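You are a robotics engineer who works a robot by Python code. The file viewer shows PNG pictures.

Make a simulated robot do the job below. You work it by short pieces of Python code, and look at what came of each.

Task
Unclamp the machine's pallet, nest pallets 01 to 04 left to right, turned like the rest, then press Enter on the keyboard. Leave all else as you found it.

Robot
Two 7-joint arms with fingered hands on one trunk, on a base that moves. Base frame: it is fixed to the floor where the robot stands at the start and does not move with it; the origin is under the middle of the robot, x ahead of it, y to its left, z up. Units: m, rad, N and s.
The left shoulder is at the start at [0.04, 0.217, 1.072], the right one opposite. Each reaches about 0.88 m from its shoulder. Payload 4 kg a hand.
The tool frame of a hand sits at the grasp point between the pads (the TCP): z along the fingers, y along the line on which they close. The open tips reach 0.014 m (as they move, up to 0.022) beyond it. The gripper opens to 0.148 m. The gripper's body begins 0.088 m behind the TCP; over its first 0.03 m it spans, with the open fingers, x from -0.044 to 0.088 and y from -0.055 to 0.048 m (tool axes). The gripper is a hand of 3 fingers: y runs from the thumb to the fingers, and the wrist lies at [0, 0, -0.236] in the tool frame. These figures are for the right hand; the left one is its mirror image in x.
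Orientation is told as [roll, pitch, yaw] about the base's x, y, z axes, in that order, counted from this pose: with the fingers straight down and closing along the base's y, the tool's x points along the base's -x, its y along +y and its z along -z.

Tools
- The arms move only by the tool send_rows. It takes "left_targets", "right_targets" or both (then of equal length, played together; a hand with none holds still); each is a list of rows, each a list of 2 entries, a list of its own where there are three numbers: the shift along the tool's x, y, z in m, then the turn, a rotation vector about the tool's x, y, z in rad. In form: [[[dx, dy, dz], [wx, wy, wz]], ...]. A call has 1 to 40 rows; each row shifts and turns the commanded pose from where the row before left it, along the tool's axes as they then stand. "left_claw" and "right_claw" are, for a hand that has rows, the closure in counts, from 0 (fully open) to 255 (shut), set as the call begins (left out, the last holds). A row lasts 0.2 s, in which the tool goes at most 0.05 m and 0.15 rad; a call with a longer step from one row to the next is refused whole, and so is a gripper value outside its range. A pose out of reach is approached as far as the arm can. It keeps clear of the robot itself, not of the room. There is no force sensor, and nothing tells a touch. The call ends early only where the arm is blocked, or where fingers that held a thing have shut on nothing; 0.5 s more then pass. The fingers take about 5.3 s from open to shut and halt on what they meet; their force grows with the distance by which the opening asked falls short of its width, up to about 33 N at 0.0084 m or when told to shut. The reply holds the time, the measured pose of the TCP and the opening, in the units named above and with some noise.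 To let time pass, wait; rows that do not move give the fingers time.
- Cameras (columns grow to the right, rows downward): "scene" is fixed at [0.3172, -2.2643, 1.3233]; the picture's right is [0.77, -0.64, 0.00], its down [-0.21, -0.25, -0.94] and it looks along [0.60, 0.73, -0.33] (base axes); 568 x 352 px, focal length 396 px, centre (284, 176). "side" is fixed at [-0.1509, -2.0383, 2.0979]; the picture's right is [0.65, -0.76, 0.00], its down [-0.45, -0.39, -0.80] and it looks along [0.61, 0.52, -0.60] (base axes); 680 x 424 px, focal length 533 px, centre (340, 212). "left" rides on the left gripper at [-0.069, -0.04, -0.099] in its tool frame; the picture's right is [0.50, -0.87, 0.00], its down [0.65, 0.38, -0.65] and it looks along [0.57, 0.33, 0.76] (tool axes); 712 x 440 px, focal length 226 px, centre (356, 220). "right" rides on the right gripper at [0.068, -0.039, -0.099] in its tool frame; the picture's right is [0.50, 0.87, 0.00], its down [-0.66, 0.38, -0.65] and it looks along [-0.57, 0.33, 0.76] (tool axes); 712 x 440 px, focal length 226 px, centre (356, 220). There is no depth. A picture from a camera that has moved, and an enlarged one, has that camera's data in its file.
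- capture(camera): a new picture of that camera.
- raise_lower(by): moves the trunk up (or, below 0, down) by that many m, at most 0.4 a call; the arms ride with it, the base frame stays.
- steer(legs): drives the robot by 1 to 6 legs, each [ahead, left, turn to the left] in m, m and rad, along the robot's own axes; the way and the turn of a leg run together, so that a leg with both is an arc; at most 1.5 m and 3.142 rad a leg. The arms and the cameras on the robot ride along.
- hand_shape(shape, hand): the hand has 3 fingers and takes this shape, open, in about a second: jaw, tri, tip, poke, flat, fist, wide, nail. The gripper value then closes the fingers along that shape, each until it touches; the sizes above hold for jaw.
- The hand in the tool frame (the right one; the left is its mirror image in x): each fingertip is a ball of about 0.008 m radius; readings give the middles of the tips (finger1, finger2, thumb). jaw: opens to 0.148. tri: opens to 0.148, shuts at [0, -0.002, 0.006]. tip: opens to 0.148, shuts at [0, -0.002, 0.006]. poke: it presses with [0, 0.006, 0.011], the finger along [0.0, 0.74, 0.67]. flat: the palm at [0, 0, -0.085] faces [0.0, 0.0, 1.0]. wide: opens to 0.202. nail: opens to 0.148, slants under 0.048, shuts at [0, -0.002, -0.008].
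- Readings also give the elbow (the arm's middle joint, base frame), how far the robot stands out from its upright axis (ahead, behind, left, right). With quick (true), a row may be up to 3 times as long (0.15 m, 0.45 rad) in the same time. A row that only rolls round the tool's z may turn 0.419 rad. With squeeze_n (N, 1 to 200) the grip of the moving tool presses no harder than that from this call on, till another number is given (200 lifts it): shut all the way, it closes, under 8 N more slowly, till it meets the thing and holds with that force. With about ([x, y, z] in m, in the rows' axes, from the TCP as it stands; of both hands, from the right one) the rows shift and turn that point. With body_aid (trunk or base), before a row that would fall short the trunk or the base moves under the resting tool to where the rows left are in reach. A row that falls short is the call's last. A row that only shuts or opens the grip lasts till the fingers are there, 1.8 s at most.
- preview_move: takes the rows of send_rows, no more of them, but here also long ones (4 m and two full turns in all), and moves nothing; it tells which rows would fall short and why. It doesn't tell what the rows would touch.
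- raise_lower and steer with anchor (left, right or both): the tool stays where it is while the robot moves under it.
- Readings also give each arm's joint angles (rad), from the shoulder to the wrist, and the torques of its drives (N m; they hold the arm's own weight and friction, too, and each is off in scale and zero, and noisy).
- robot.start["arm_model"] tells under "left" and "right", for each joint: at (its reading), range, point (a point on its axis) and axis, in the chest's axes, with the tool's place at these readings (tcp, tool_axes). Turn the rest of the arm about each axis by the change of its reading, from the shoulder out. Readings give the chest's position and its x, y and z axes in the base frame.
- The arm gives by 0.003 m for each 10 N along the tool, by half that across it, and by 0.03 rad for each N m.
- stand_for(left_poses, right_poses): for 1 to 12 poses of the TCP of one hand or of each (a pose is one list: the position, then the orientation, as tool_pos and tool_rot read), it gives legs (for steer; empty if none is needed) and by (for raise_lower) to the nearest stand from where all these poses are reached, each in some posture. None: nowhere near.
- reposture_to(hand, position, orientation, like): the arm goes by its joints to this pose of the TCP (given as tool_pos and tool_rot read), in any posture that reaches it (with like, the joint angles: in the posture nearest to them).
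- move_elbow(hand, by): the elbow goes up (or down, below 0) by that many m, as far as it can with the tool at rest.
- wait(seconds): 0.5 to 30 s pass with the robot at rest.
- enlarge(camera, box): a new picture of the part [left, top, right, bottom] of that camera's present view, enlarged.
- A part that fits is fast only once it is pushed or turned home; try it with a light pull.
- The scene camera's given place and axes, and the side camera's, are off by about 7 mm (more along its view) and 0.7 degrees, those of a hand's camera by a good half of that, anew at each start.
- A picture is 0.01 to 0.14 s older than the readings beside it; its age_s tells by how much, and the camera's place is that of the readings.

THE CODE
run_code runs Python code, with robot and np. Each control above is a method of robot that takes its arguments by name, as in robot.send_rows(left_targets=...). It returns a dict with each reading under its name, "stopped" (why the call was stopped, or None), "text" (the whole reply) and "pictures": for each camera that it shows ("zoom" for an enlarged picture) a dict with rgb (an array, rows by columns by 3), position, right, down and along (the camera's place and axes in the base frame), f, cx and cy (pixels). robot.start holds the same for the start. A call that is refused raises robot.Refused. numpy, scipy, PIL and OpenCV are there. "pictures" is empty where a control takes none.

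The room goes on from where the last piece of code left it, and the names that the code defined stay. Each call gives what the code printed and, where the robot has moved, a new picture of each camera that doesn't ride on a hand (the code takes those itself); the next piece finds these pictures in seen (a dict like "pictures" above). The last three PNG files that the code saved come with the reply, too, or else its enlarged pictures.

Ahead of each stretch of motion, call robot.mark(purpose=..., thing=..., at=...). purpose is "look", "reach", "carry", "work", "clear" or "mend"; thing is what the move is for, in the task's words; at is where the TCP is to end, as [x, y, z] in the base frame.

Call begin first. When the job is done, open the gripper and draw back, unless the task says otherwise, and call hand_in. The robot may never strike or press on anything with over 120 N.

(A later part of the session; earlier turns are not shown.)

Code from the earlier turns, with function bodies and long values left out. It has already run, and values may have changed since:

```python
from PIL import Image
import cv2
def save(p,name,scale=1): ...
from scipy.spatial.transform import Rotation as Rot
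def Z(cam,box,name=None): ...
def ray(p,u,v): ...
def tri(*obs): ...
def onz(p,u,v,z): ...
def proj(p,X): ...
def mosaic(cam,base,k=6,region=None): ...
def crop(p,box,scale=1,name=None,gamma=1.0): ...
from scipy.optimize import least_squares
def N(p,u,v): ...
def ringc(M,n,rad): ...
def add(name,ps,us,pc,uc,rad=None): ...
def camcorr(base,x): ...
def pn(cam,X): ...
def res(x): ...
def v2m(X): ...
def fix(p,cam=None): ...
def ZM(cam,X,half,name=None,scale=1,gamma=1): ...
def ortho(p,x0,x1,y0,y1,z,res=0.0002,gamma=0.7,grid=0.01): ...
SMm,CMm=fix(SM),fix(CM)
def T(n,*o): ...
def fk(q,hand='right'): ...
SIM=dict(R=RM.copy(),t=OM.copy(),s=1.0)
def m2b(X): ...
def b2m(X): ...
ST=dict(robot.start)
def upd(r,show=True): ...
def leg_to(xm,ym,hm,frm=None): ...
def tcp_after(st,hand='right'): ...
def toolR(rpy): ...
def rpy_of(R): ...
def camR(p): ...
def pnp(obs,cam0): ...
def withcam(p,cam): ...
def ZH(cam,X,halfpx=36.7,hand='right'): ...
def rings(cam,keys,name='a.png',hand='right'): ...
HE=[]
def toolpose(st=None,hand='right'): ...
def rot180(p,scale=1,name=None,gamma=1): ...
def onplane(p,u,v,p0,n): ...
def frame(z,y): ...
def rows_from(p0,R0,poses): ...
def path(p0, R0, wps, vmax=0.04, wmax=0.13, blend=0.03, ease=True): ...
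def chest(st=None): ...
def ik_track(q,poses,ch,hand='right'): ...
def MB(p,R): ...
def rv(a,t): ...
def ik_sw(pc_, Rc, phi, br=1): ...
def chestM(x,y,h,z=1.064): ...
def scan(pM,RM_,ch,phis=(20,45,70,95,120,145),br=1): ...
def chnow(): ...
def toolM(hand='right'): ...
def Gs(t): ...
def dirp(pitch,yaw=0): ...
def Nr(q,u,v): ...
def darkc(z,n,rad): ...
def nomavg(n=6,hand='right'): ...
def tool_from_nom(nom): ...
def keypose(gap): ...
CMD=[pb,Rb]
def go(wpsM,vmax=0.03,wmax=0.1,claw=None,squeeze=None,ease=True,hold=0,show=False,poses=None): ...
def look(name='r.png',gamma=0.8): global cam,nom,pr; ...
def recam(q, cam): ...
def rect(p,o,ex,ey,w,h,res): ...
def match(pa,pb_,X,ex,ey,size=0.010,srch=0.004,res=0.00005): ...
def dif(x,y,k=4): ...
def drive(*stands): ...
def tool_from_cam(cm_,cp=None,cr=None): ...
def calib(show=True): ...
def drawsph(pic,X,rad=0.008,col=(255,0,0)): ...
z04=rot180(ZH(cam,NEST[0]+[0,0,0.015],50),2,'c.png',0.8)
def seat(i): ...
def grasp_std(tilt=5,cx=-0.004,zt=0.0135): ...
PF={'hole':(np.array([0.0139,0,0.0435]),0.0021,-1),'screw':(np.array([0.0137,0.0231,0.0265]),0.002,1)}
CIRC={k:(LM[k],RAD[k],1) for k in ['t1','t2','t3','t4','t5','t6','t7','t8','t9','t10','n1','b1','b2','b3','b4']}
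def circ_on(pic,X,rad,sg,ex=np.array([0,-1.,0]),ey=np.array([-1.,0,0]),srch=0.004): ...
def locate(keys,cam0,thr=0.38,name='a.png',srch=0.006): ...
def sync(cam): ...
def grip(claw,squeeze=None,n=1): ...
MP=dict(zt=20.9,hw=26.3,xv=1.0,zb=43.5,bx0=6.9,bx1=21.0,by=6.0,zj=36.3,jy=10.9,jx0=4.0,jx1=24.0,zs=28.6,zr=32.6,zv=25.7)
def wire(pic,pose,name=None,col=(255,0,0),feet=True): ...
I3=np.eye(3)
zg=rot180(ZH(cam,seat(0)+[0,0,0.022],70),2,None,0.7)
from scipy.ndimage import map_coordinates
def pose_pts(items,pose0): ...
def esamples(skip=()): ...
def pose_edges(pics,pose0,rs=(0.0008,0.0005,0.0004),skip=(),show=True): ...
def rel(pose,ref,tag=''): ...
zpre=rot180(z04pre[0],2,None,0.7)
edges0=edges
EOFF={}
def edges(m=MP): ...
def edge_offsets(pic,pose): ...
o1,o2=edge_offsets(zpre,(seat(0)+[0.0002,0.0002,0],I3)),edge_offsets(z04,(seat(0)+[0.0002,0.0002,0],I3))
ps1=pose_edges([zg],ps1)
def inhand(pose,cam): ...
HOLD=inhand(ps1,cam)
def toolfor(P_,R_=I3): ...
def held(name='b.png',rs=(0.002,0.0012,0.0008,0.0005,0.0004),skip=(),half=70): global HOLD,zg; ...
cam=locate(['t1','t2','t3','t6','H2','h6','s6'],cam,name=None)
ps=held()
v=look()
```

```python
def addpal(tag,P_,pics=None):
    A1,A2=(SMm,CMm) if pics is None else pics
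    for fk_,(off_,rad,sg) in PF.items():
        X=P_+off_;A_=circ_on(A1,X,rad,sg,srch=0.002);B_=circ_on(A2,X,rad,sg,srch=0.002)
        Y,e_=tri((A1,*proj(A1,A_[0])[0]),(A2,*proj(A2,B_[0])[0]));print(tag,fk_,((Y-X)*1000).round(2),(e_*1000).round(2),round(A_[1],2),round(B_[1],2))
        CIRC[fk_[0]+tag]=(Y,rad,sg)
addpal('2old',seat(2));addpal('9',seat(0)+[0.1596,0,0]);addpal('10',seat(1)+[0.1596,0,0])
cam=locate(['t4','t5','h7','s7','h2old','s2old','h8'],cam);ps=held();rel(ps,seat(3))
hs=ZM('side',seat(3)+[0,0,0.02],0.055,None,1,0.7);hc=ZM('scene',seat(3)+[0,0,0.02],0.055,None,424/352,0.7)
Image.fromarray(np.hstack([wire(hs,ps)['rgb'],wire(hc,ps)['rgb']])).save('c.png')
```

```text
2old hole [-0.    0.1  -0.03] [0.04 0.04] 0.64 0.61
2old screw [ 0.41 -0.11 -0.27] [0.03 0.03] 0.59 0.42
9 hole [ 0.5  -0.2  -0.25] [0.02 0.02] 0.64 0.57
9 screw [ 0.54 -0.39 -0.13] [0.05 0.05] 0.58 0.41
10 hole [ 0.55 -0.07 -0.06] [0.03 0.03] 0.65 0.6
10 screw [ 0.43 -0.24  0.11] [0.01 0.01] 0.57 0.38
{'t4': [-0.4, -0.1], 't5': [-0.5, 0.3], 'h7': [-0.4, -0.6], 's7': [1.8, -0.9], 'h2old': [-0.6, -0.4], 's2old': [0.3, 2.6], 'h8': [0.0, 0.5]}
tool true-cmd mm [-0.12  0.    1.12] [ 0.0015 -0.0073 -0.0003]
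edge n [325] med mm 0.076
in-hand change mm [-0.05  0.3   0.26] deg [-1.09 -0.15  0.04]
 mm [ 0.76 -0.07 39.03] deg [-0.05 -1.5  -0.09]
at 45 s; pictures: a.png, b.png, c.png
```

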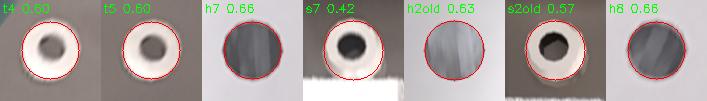

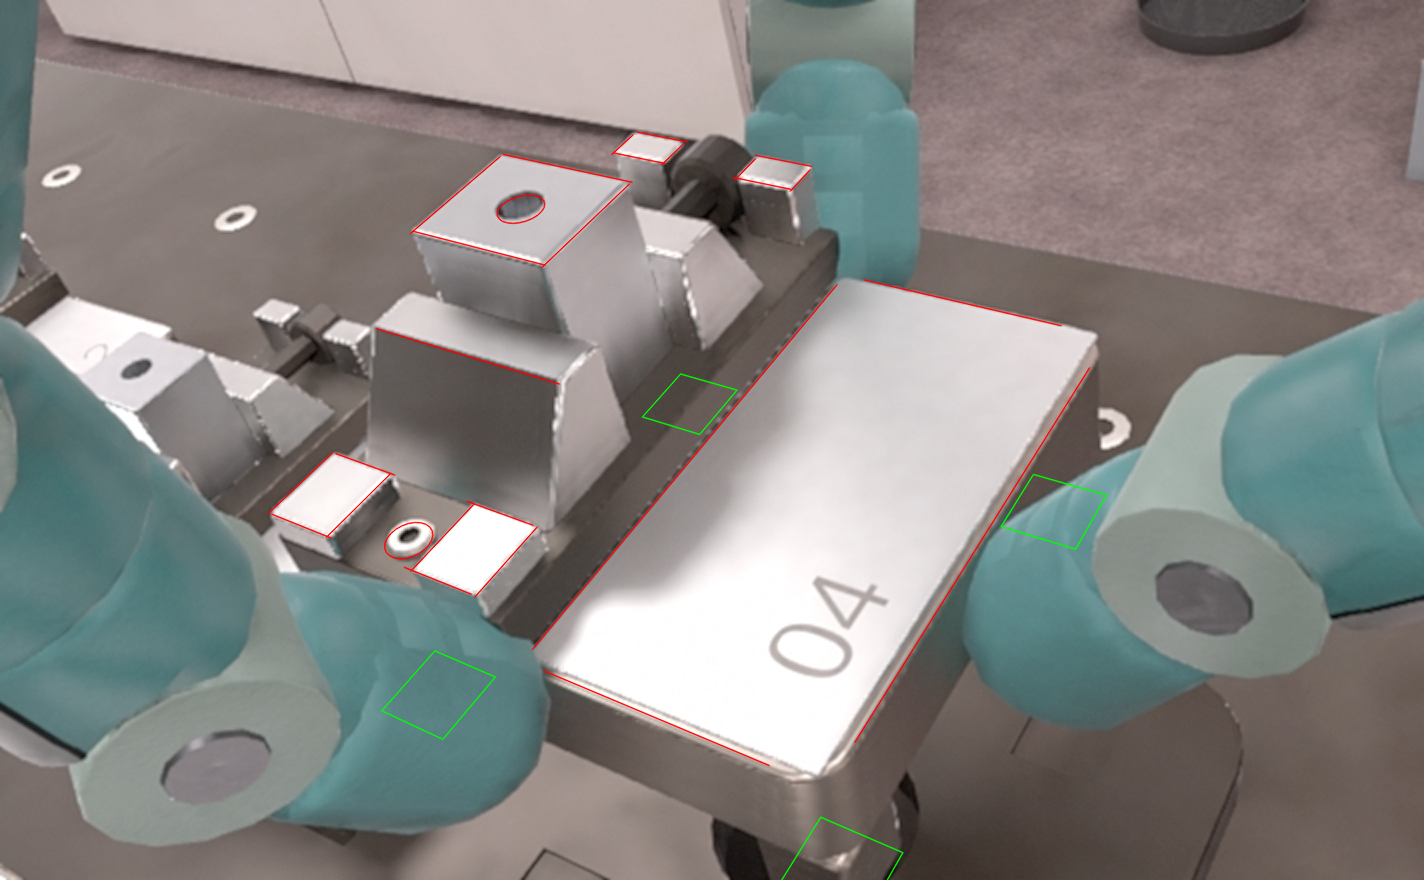

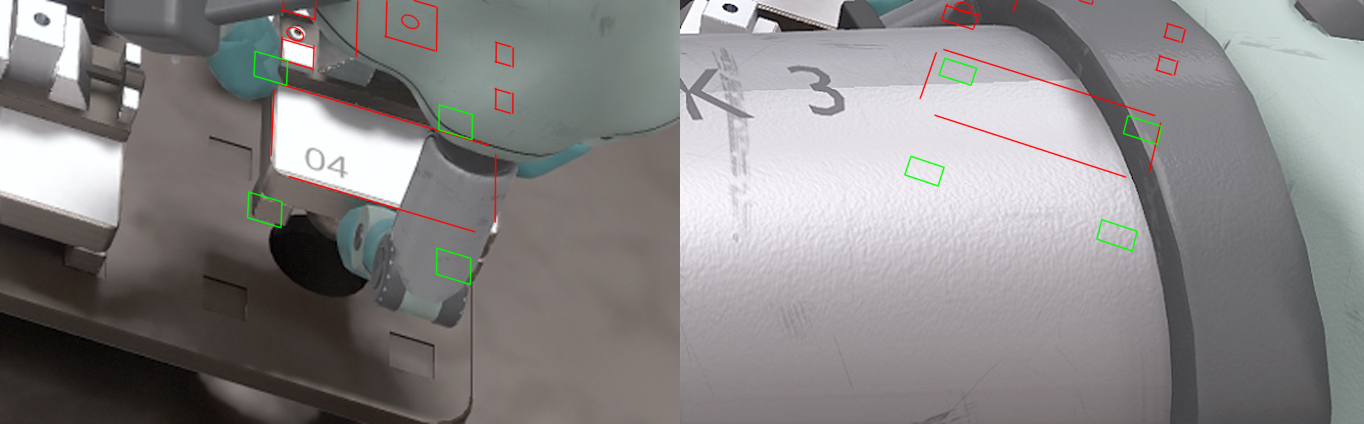

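```python
EX=np.array([0,-1.,0]);EY=np.array([-1.,0,0])
Z0=onz(zpre,797,652,seat(0)[2]+0.0208)-seat(0)-[0.0002,0.0002,0];print(Z0)
def bp(im):
    g=im.astype(np.float32).mean(2);return cv2.GaussianBlur(g,(0,0),2.5)-cv2.GaussianBlur(g,(0,0),12)
TZ=bp(rect(zpre,seat(0)+[0.0002,0.0002,0]+Z0,EX,EY,200,200,0.00005))[18:182,42:158]
def zero_on(pic,pose):
    X=pose[0]+pose[1]@Z0;ex_,ey_=pose[1]@EX,pose[1]@EY
    c_=cv2.matchTemplate(bp(rect(pic,X,ex_,ey_,116+80,164+80,0.00005)),TZ,cv2.TM_CCOEFF_NORMED);_,mx,_,(u,v_)=cv2.minMaxLoc(np.abs(c_))
    return X+(u-40)*0.00005*ex_+(v_-40)*0.00005*ey_,mx
def pose_fine(pic,pose0,others=()):
    pose=pose0;X,D,G=esamples(('top_f','top_l','hole','screw'))
    for it in range(2):
        pts=[]
        for q in (pic,)+tuple(others):
            ppm=q['f']/((pose[0]-q['position'])@q['along']);wq=1 if q is pic else 0.6
            Y,sc=zero_on(q,pose)
            if sc>0.6: pts.append((q,Z0,proj(q,Y)[0],8*wq/ppm*1000,'zero'))
            for k,(off_,rad,sg) in PF.items():
                Y,sc,_,_=circ_on(q,pose[0]+pose[1]@off_,rad,sg,pose[1]@EX,pose[1]@EY,0.0012)
                if sc>0.45: pts.append((q,off_+([0.0002,-0.0001,-0.0001] if k=='screw' else 0),proj(q,Y)[0],(6 if k=='hole' else 3)*wq/ppm*1000,k))
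        W=pose[0]+X@pose[1].T;uv=proj(pic,W);t=proj(pic,W+1e-4*D@pose[1].T)-uv;t/=np.linalg.norm(t,axis=1)[:,None];n=np.stack([-t[:,1],t[:,0]],1)
        ppm=pic['f']/((pose[0]+pose[1]@[0,0,.025]-pic['position'])@pic['along']);g=cv2.GaussianBlur(pic['rgb'].astype(np.float32).mean(2),(0,0),max(1,ppm*0.00012))
        ss=np.linspace(-1,1,41)*0.0004*ppm;Q=uv[:,None]+ss[None,:,None]*n[:,None]-.5
        gr=np.abs(np.gradient(map_coordinates(g,[Q[...,1],Q[...,0]],order=3,mode='nearest'),ss/ppm*1000,axis=1));k=gr.argmax(1);ok=(k>1)&(k<39)&(gr.max(1)>25);tg=uv+ss[k][:,None]*n
        p0_=pose
        def mk(x): return p0_[0]+x[:3],Rot.from_rotvec(x[3:]).as_matrix()@p0_[1]
        def f_(x):
            p,R=mk(x);e=(((proj(pic,p+X@R.T)-tg)*n).sum(1)/ppm*1000)[ok];e=0.6*np.sign(e)*0.2*np.sqrt(np.log1p((e/0.2)**2))
            return np.concatenate([e]+[(proj(q,p+R@P_)[0]-o)*w for q,P_,o,w,_ in pts])
        s=least_squares(f_,np.zeros(6),x_scale=0.01);pose=mk(s.x)
    print('fine',[(nm,((proj(q,pose[0]+pose[1]@P_)[0]-o)*((pose[0]-q['position'])@q['along'])/q['f']*1000).round(2).tolist()) for q,P_,o,w,nm in pts])
    return pose
rel(pose_fine(zpre,(seat(0),I3)),seat(0),'pre');rel(pose_fine(z04,(seat(0),I3)),seat(0),'far')
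rel(pose_fine(zg,ps),seat(3));ps=pose_fine(zg,ps,[hs]);rel(ps,seat(3));HOLD=inhand(ps,cam)
def measure(keys,ref,side=True,name='b.png'):
    global cam,HOLD,ps,hs,v
    v=look(None);cam=locate(keys,cam);ps=held(None)
    hs=ZM('side',ps[0]+[0,0,0.01],0.042,None,2,0.7)
    ps=pose_fine(zg,ps,[hs] if side else []);HOLD=inhand(ps,cam);rel(ps,ref,'PALLET');wire(zg,ps,name);wire(hs,ps,'c.png')
assert np.linalg.norm((ps[0]-seat(3))[:2])<0.003
sync(cam)
r=go([toolfor(seat(3)+[0,0,0.028]),toolfor(seat(3)+[0,0,0.0035])],vmax=0.006)
r=grip(255,9)
measure(['t4','t5','h7','s7','h2old','h8','t8','s8'],seat(3))
```

```text
[-0.0197  0.0164  0.0208]
fine [('zero', [0.0, -0.01]), ('hole', [0.03, 0.06]), ('screw', [-0.14, 0.22])]
pre mm [-0.04  0.61  0.41] deg [ 0.48  0.26 -0.02]
fine [('zero', [-0.0, -0.02]), ('hole', [0.01, 0.07]), ('screw', [-0.18, 0.15])]
far mm [-0.57  0.09  0.73] deg [ 0.02  0.78 -0.32]
fine [('zero', [0.0, -0.01]), ('hole', [0.05, 0.07]), ('screw', [-0.16, 0.22])]
 mm [ 0.44  0.11 39.35] deg [ 0.4  -0.96  0.  ]
fine [('zero', [-0.04, -0.09]), ('hole', [0.07, 0.07]), ('screw', [-0.12, 0.16]), ('zero', [-0.2, 0.23]), ('screw', [-0.37, 0.23])]
 mm [ 0.66 -0.05 39.21] deg [ 0.39 -1.08  0.09]
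rows 8 t 47.1 stopped None err mm [-0.3 -0.6 -1. ] rot [-0.0041  0.0078  0.001 ] q [1.497, 1.066, -1.553, 1.555, 1.939, -1.649, 0.998] gap 0.046 tips [[0.0327, 0.017, 0.0049], [-0.0315, 0.0175, 0.0049], [-0.0002, -0.0218, 0.0042]] tq [16.61, 1.45, 7.3, 0.53, -0.02, 0.15, 0.06]
rows 1 t 47.9 stopped None err mm [-0.4 -0.7 -0.8] rot [-0.0041  0.0078  0.001 ] q [1.497, 1.068, -1.553, 1.555, 1.939, -1.649, 1.0] gap 0.0488 tips [[0.0327, 0.017, 0.0049], [-0.0315, 0.0175, 0.0049], [0.0006, -0.0238, 0.0048]] tq [16.29, 1.31, 7.51, 0.22, -0.08, 0.18, 0.05]
nom-cmd mm [-0.6 -0.9  0.6] [-0.0025  0.0074  0.0014]
{'t5': [0.3, -0.2], 'h7': [-0.2, 0.3], 'h2old': [0.1, -0.2], 't8': [-0.0, 0.1]}
tool true-cmd mm [-0.68 -0.68 -0.19] [-0.0033  0.0059  0.0019]
edge n [314] med mm 0.063
in-hand change mm [ 0.33 -0.44  0.63] deg [-3.44 -0.22 -0.08]
fine [('zero', [-0.0, -0.03]), ('hole', [0.05, 0.09]), ('screw', [-0.1, 0.17]), ('zero', [-0.04, 0.01]), ('screw', [-0.2, -0.03])]
PALLET mm [ 0.16 -0.76  2.56] deg [-0.29 -2.9   0.11]
at 48 s; pictures: scene, side, a.png, b.png, c.png
```

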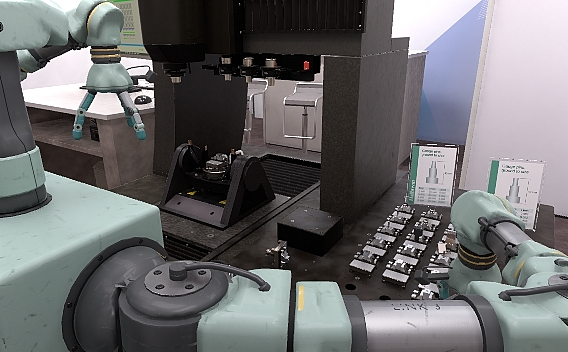

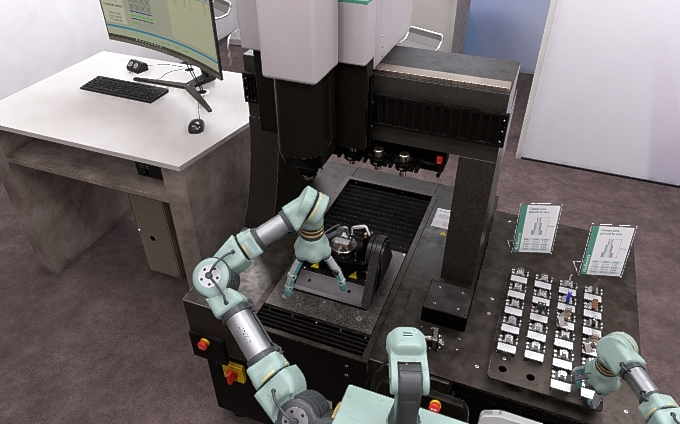

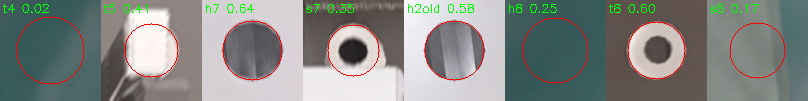

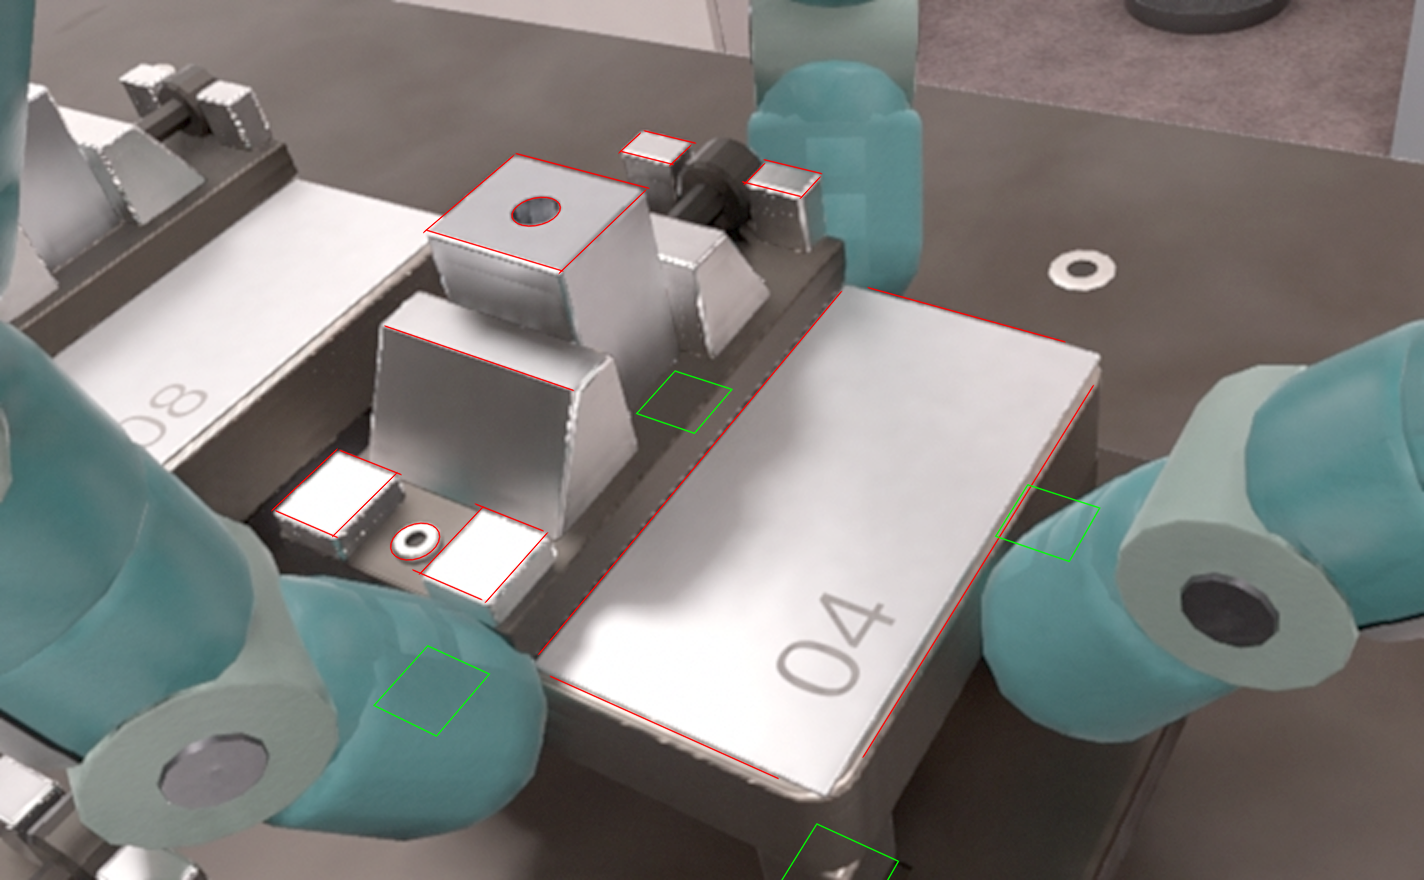

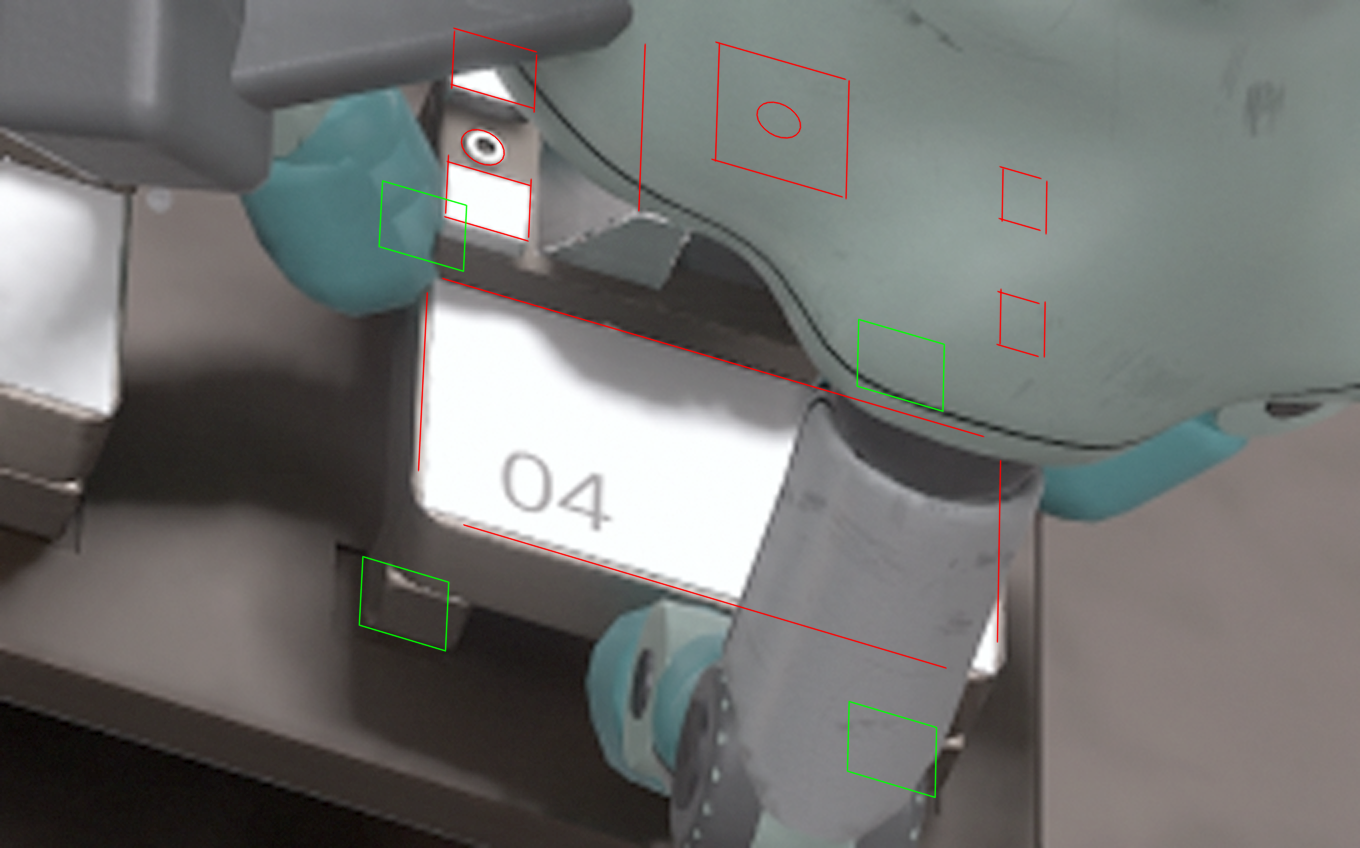

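```python
def addzero(tag,P_,pic=None):
    Y,sc=zero_on(SMm if pic is None else pic,(P_,I3));print(tag,((Y-P_-Z0)*1000).round(2),round(sc,2));CIRC['z'+tag]=(Y,0,0)
for i in range(4): addzero(str(i+5),seat(i)+[0.0798,0,0])
addzero('2old',seat(2));addzero('9',seat(0)+[0.1596,0,0])
def locate(keys,cam0,thr=0.5,name='a.png',srch=0.006):
    pics={};c_=cam0
    for k in keys:
        q=(CIRC[k][0]-cam0[0])@cam0[1]
        if q[2]>0 and abs(q[0]/q[2])<1.5 and abs(q[1]/q[2])<0.93: pics[k]=ZH(cam0,CIRC[k][0])
    for it,sr in enumerate((srch,0.0015)):
        obs=[];tiles=[]
        for k,pic in pics.items():
            if k[0]=='z':
                Y,sc=zero_on(withcam(pic,c_),(CIRC[k][0]-Z0,I3));sc-=0.25;t=np.ascontiguousarray(rect(withcam(pic,c_),Y,EX,EY,101,101,0.0001))
            else: Y,sc,rad,t=circ_on(withcam(pic,c_),*CIRC[k],srch=sr)
            cv2.putText(t,'%s %.2f'%(k,sc),(2,12),0,.4,(0,160,0));tiles.append(t)
            if sc>thr: obs.append((CIRC[k][0],pn(c_,Y),k))
        X=np.array([o[0] for o in obs]);n=np.array([o[1] for o in obs]);dep=((X-cam0[0])@cam0[1])[:,2:]
        def mk(x): return cam0[0]+x[:3],cam0[1]@Rot.from_rotvec(x[3:]).as_matrix()
        def f_(x): return np.r_[((pn(mk(x),X)-n)*dep/0.00015).ravel(),x[:3]/0.002,x[3:]/0.003]
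        s=least_squares(f_,np.zeros(6),loss='soft_l1',f_scale=2,x_scale=0.01);c_=mk(s.x)
    print({o[2]:(e*0.15).round(2).tolist() for o,e in zip(obs,s.fun[:-6].reshape(-1,2))})
    if name: Image.fromarray(np.hstack(tiles)).save(name)
    pm,Rm=tool_from_cam(c_);print('tool true-cmd mm',((pm-b2m(CMD[0]))*1000).round(2),Rot.from_matrix(Rm@CMD[1].T@SIM['R']).as_rotvec().round(4))
    return c_
K4=['h7','s7','h2old','t8','z8','z7','z2old','h8','t4','t5']
measure(K4,seat(3))
assert np.linalg.norm((ps[0]-seat(3))[:2])<0.002
sync(cam)
Rhalf=Rot.from_rotvec(Rot.from_matrix(ps[1]).as_rotvec()*[0.5,0.3,0]).as_matrix()
r=go([toolfor(seat(3)+[0,0.0002,0.002],Rhalf),toolfor(seat(3)+[0,0.0002,-0.0004],Rhalf)],vmax=0.0012,wmax=0.02)
measure(K4,seat(3))
```

```text
5 [0.2  0.65 0.  ] 0.93
6 [0.2 0.3 0. ] 0.93
7 [-0.1  -0.05  0.  ] 0.92
8 [0.3 0.4 0. ] 0.94
2old [-0.05  0.3   0.  ] 0.92
9 [0.15 0.1  0.  ] 0.91
nom-cmd mm [-0.6 -0.9  0.6] [-0.0025  0.0074  0.0014]
{'h7': [-0.01, 0.0], 'h2old': [-0.03, -0.06], 't8': [0.01, 0.01], 'z7': [0.03, 0.04]}
tool true-cmd mm [-0.66 -0.69 -0.15] [-0.0031  0.0063  0.0018]
edge n [302] med mm 0.07
in-hand change mm [ 0.3  -0.15 -0.01] deg [-0.13 -0.17  0.01]
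fine [('zero', [-0.0, -0.03]), ('hole', [0.05, 0.09]), ('screw', [-0.1, 0.18]), ('zero', [-0.04, 0.01]), ('screw', [-0.18, -0.06])]
PALLET mm [ 0.2  -0.77  2.57] deg [-0.29 -2.91  0.1 ]
rows 6 t 49.7 stopped None err mm [ 1.2 -0.  -0.1] rot [ 0.0065 -0.0022 -0.0062] q [1.503, 1.045, -1.56, 1.515, 1.979, -1.677, 0.998] gap 0.0482 tips [[0.0317, 0.0163, 0.0053], [-0.0325, 0.0159, 0.0056], [-0.0003, -0.0229, 0.0039]] tq [16.5, -0.47, 7.15, 1.24, 0.16, 0.3, 0.03]
nom-cmd mm [-0.7  0.7  0.3] [ 0.0051 -0.0018 -0.0086]
{'h7': [0.05, -0.15], 'h2old': [-1.47, 0.95], 't8': [-0.16, -0.02], 'z8': [0.39, -0.11], 'z7': [0.18, -0.02]}
tool true-cmd mm [-0.24 -0.01  1.03] [ 0.0097 -0.0011 -0.0022]
edge n [305] med mm 0.063
in-hand change mm [-0.07 -0.48  0.46] deg [0.77 0.03 0.4 ]
fine [('zero', [0.01, 0.08]), ('hole', [0.03, 0.02]), ('screw', [-0.2, 0.28]), ('zero', [0.28, -0.2]), ('screw', [-0.07, 0.01])]
PALLET mm [-1.84  0.79  0.75] deg [ 0.95  0.92 -0.93]
at 50 s; pictures: scene, side, a.png, b.png, c.png
```

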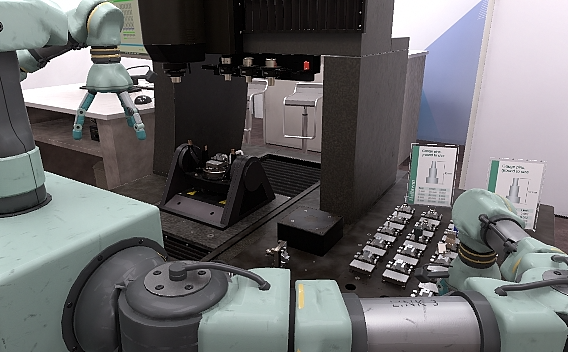

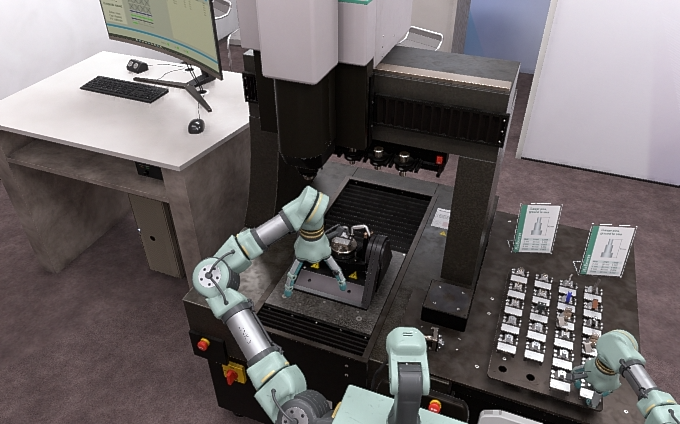

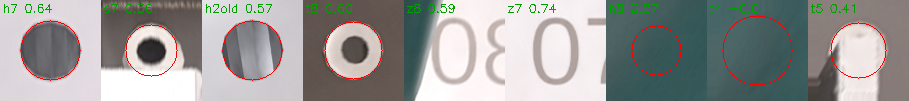

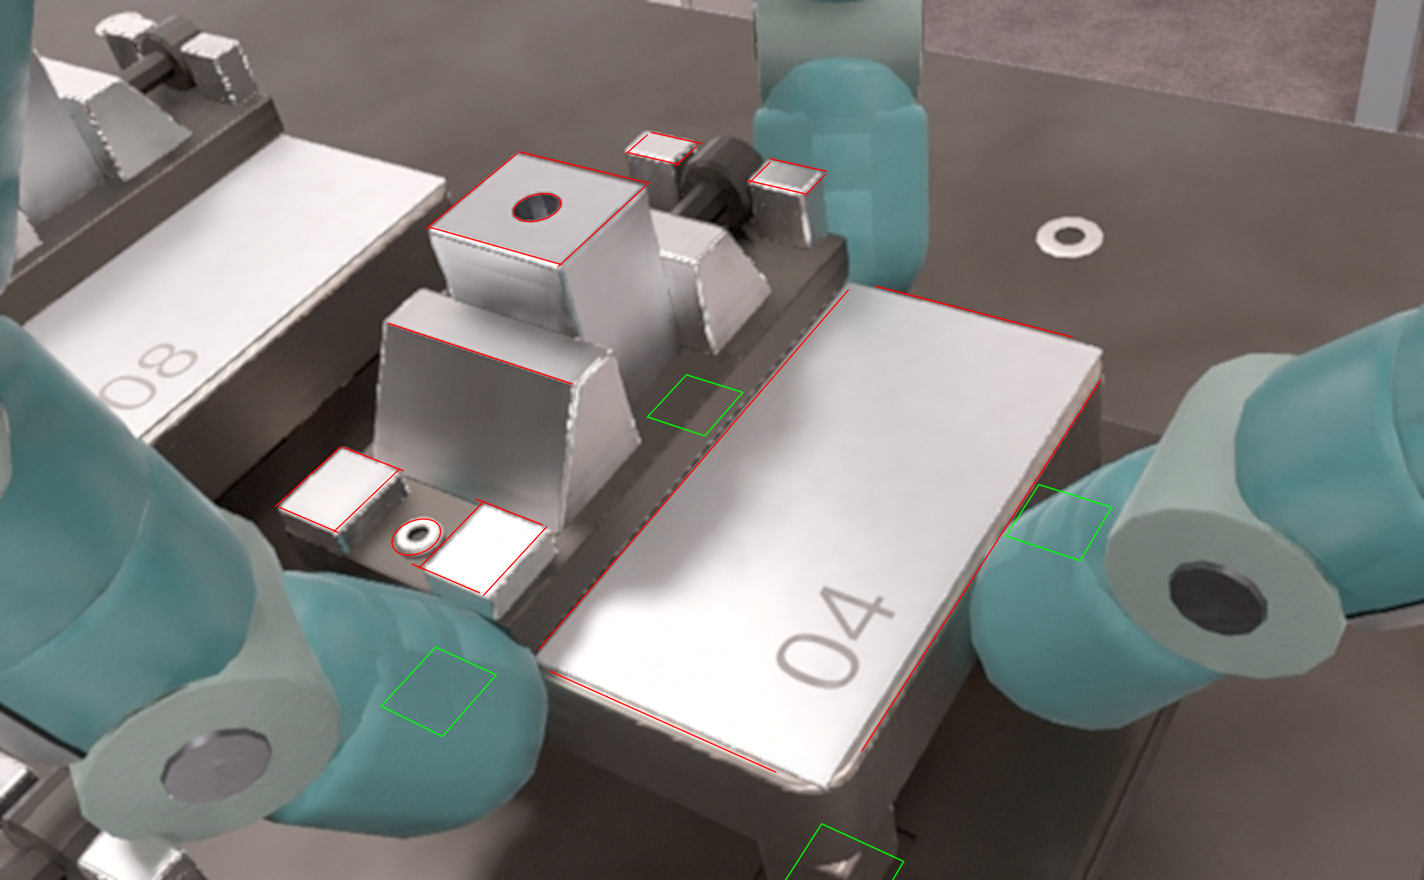

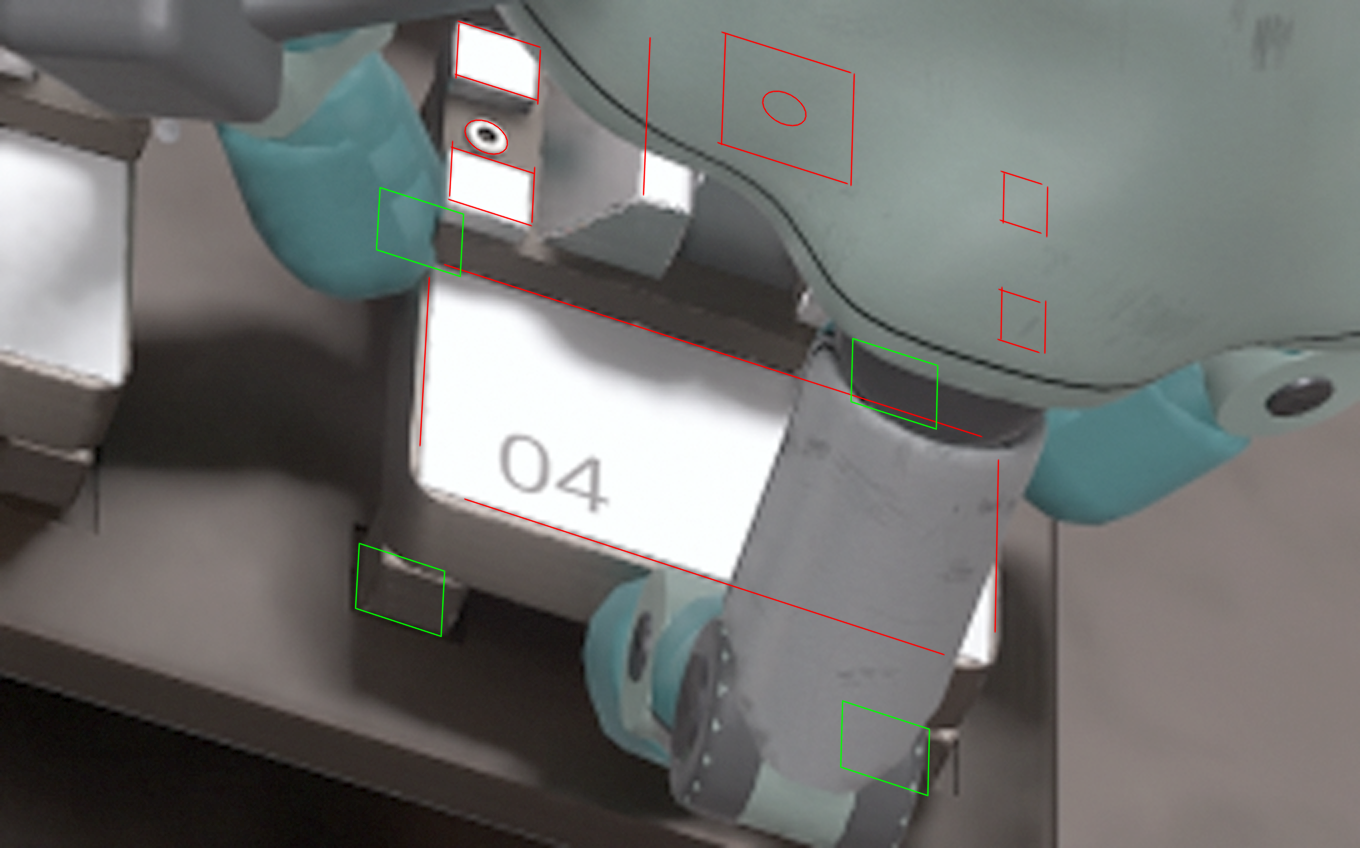

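```python
K4=['h7','s7','t8','z8','z7','h8']
measure(K4,seat(3))
z2s=ZM('side',seat(2)+[0,-0.02,0.02],0.045,None,2,0.7)
z2h=rot180(ZH(cam,seat(2)+[0.012,-0.015,0.03],85),2,None,0.7)
p02=pose_edges([z2s,z2h],(seat(2),I3),rs=(0.002,0.0012,0.0008,0.0005));rel(p02,seat(2),'02');wire(z2s,p02,'a.png');wire(z2h,p02,'b.png')
```

```text
nom-cmd mm [-0.7  0.7  0.3] [ 0.0051 -0.0018 -0.0086]
{'h7': [-0.01, -0.04], 't8': [0.01, -0.03], 'z8': [0.0, 0.08], 'z7': [0.0, -0.0]}
tool true-cmd mm [0.04 0.69 0.88] [ 0.0055 -0.0022 -0.0081]
edge n [307] med mm 0.07
in-hand change mm [-0.26  0.46  0.68] deg [-1.03 -0.39 -0.43]
fine [('zero', [-0.0, -0.03]), ('hole', [0.08, 0.1]), ('screw', [-0.04, 0.18]), ('zero', [-0.05, -0.01]), ('screw', [-0.29, -0.07])]
PALLET mm [-0.42  0.42 -0.02] deg [ 0.09 -0.2  -0.92]
edge n [283, 177] med mm 0.107
02 mm [ 1.36  1.46 -0.78] deg [-0.22 -1.39  1.31]
at 50 s; pictures: c.png, a.png, b.png
```

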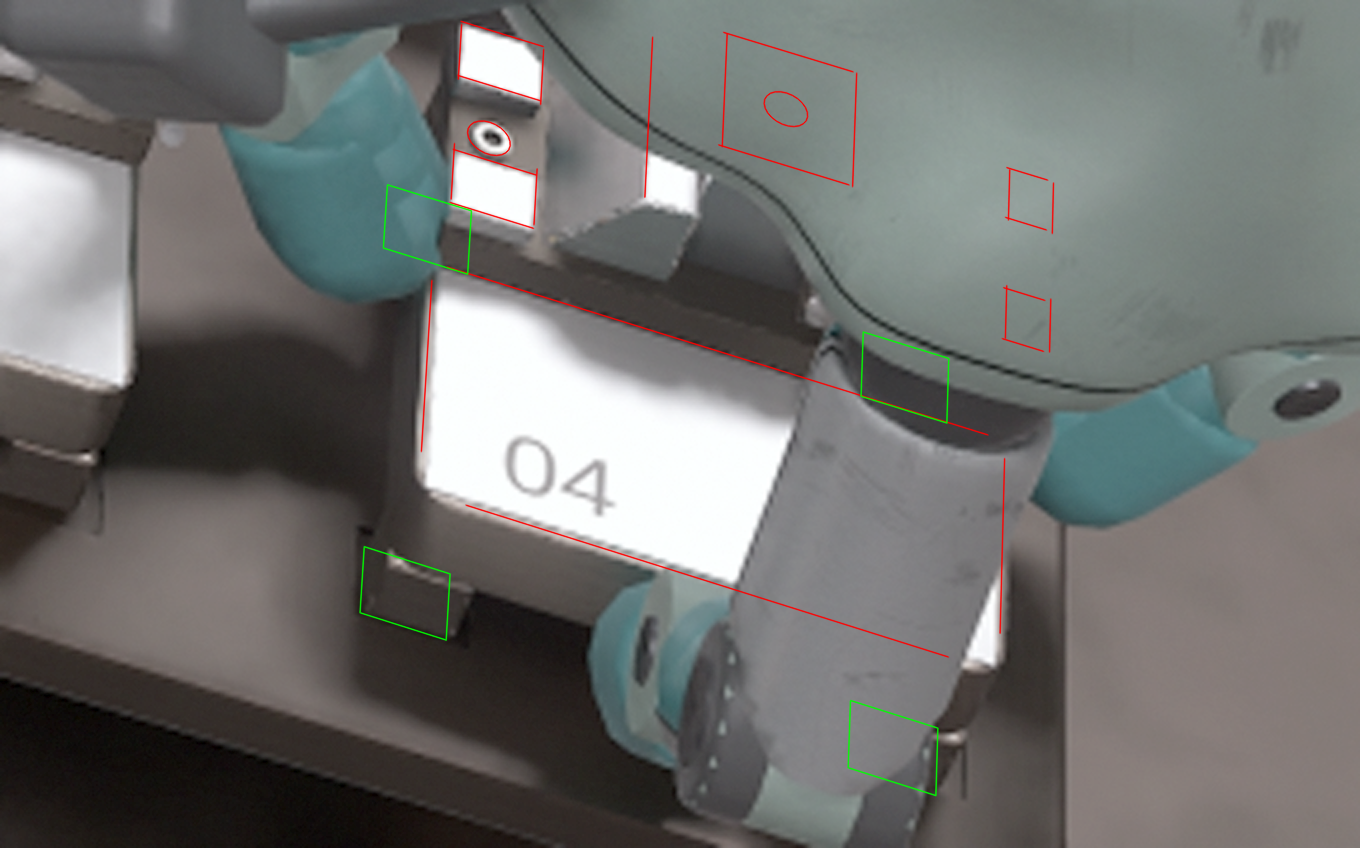

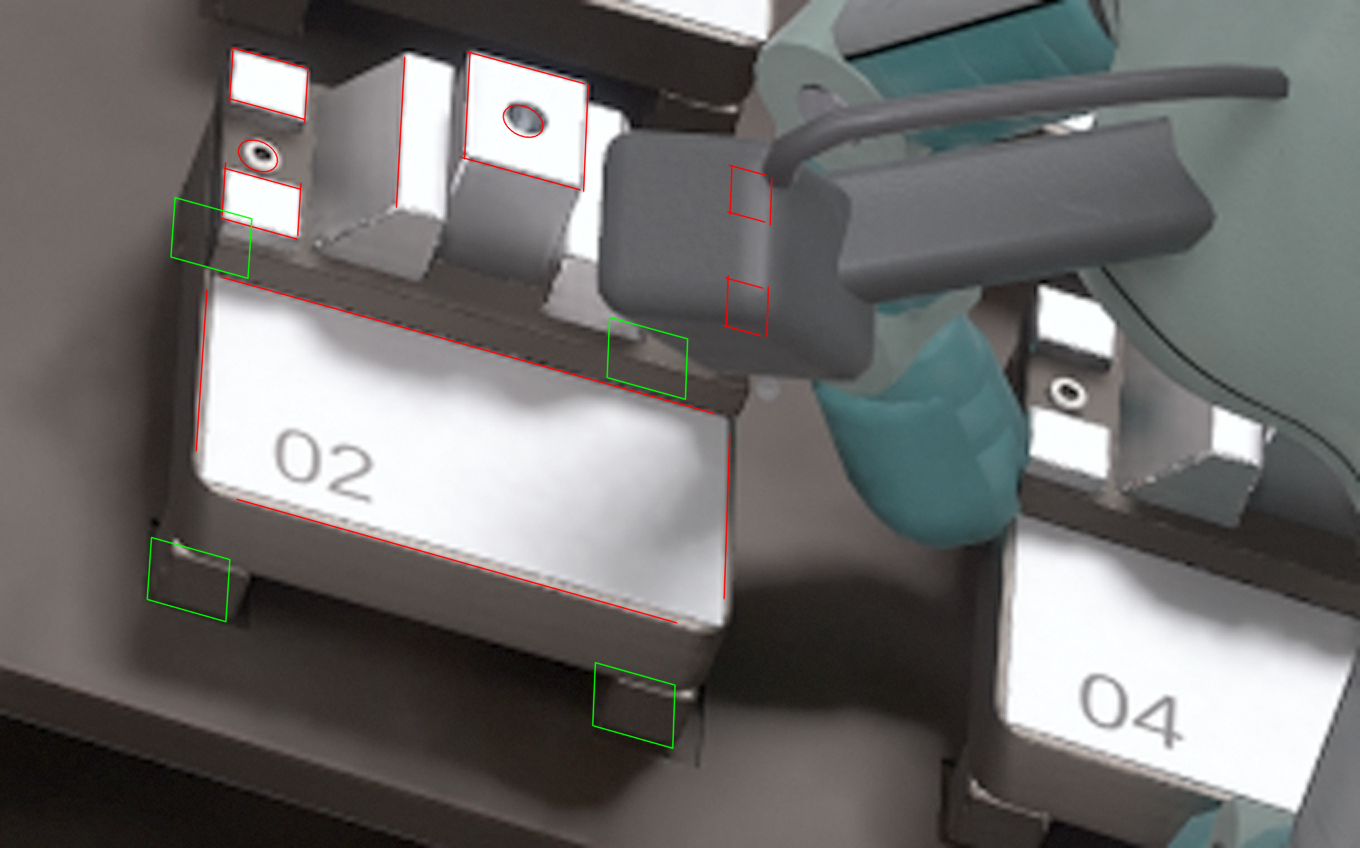

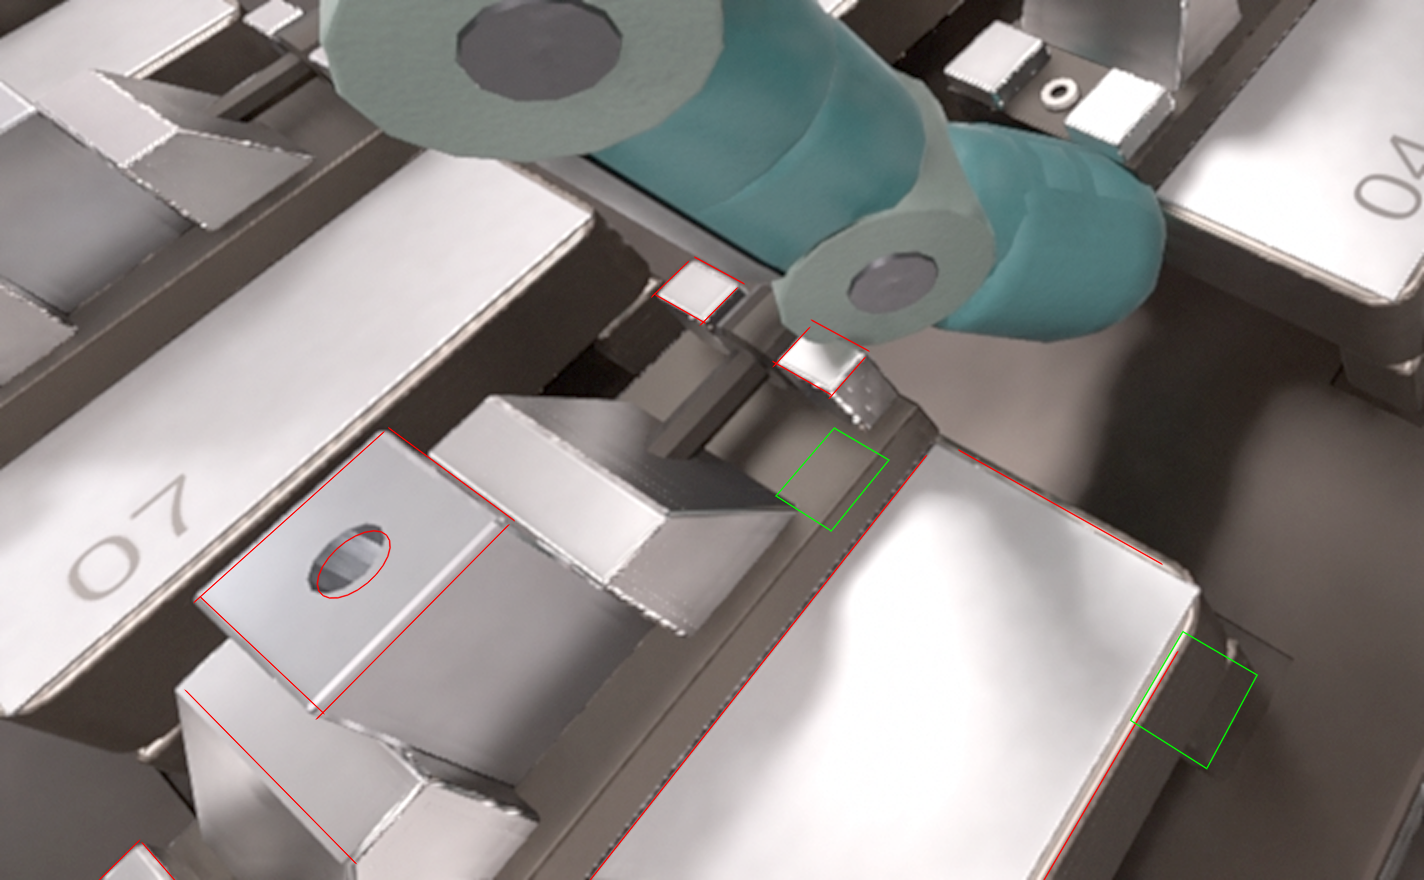

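```python
robot.mark(purpose='clear',thing='pallet 04',at=(CMD[0]+[0,0,0.05]).tolist())
pc_,Rc_=b2m(CMD[0]),SIM['R'].T@CMD[1]
r=go([(pc_+[0.0004,-0.0007,0],rv([0,0,1],0.008)@Rc_)],squeeze=3,claw=255,ease=False)
r=grip(146,3)
measure(K4,seat(3))
```

```text
rows 1 t 50.5 stopped None err mm [1.1 0.7 0.1] rot [ 0.0015 -0.0042 -0.0092] q [1.503, 1.045, -1.559, 1.518, 1.974, -1.677, 0.995] gap 0.0493 tips [[0.0317, 0.0163, 0.0053], [-0.034, 0.0173, 0.0062], [-0.0001, -0.0262, 0.0054]] tq [14.64, -0.28, 6.86, 0.33, 0.06, 0.34, -0.08]
rows 1 t 51.5 stopped None err mm [0.3 0.1 0.4] rot [-0.0005 -0.0042 -0.0072] q [1.501, 1.044, -1.559, 1.515, 1.972, -1.677, 0.993] gap 0.0636 tips [[0.0343, 0.0202, 0.0058], [-0.0353, 0.02, 0.0058], [-0.0006, -0.0398, 0.006]] tq [15.16, -0.13, 6.01, 0.34, 0.11, 0.15, 0.01]
nom-cmd mm [1.  1.9 1. ] [ 0.0007 -0.0056 -0.0076]
{'h7': [-0.01, -0.05], 't8': [0.01, -0.01], 'z8': [-0.0, 0.08], 'z7': [0.0, -0.01]}
tool true-cmd mm [0.63 1.1  1.19] [-0.0002 -0.0053 -0.007 ]
edge n [303] med mm 0.076
in-hand change mm [ 0.48 -1.19 -0.17] deg [ 0.03  0.85 -0.9 ]
fine [('zero', [0.0, -0.02]), ('hole', [0.06, 0.09]), ('screw', [-0.11, 0.19]), ('zero', [-0.0, -0.03]), ('screw', [-0.23, -0.09])]
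PALLET mm [-0.26  0.31  0.08] deg [ 0.41 -0.09  0.4 ]
at 52 s; pictures: scene, side, a.png, b.png, c.png
```

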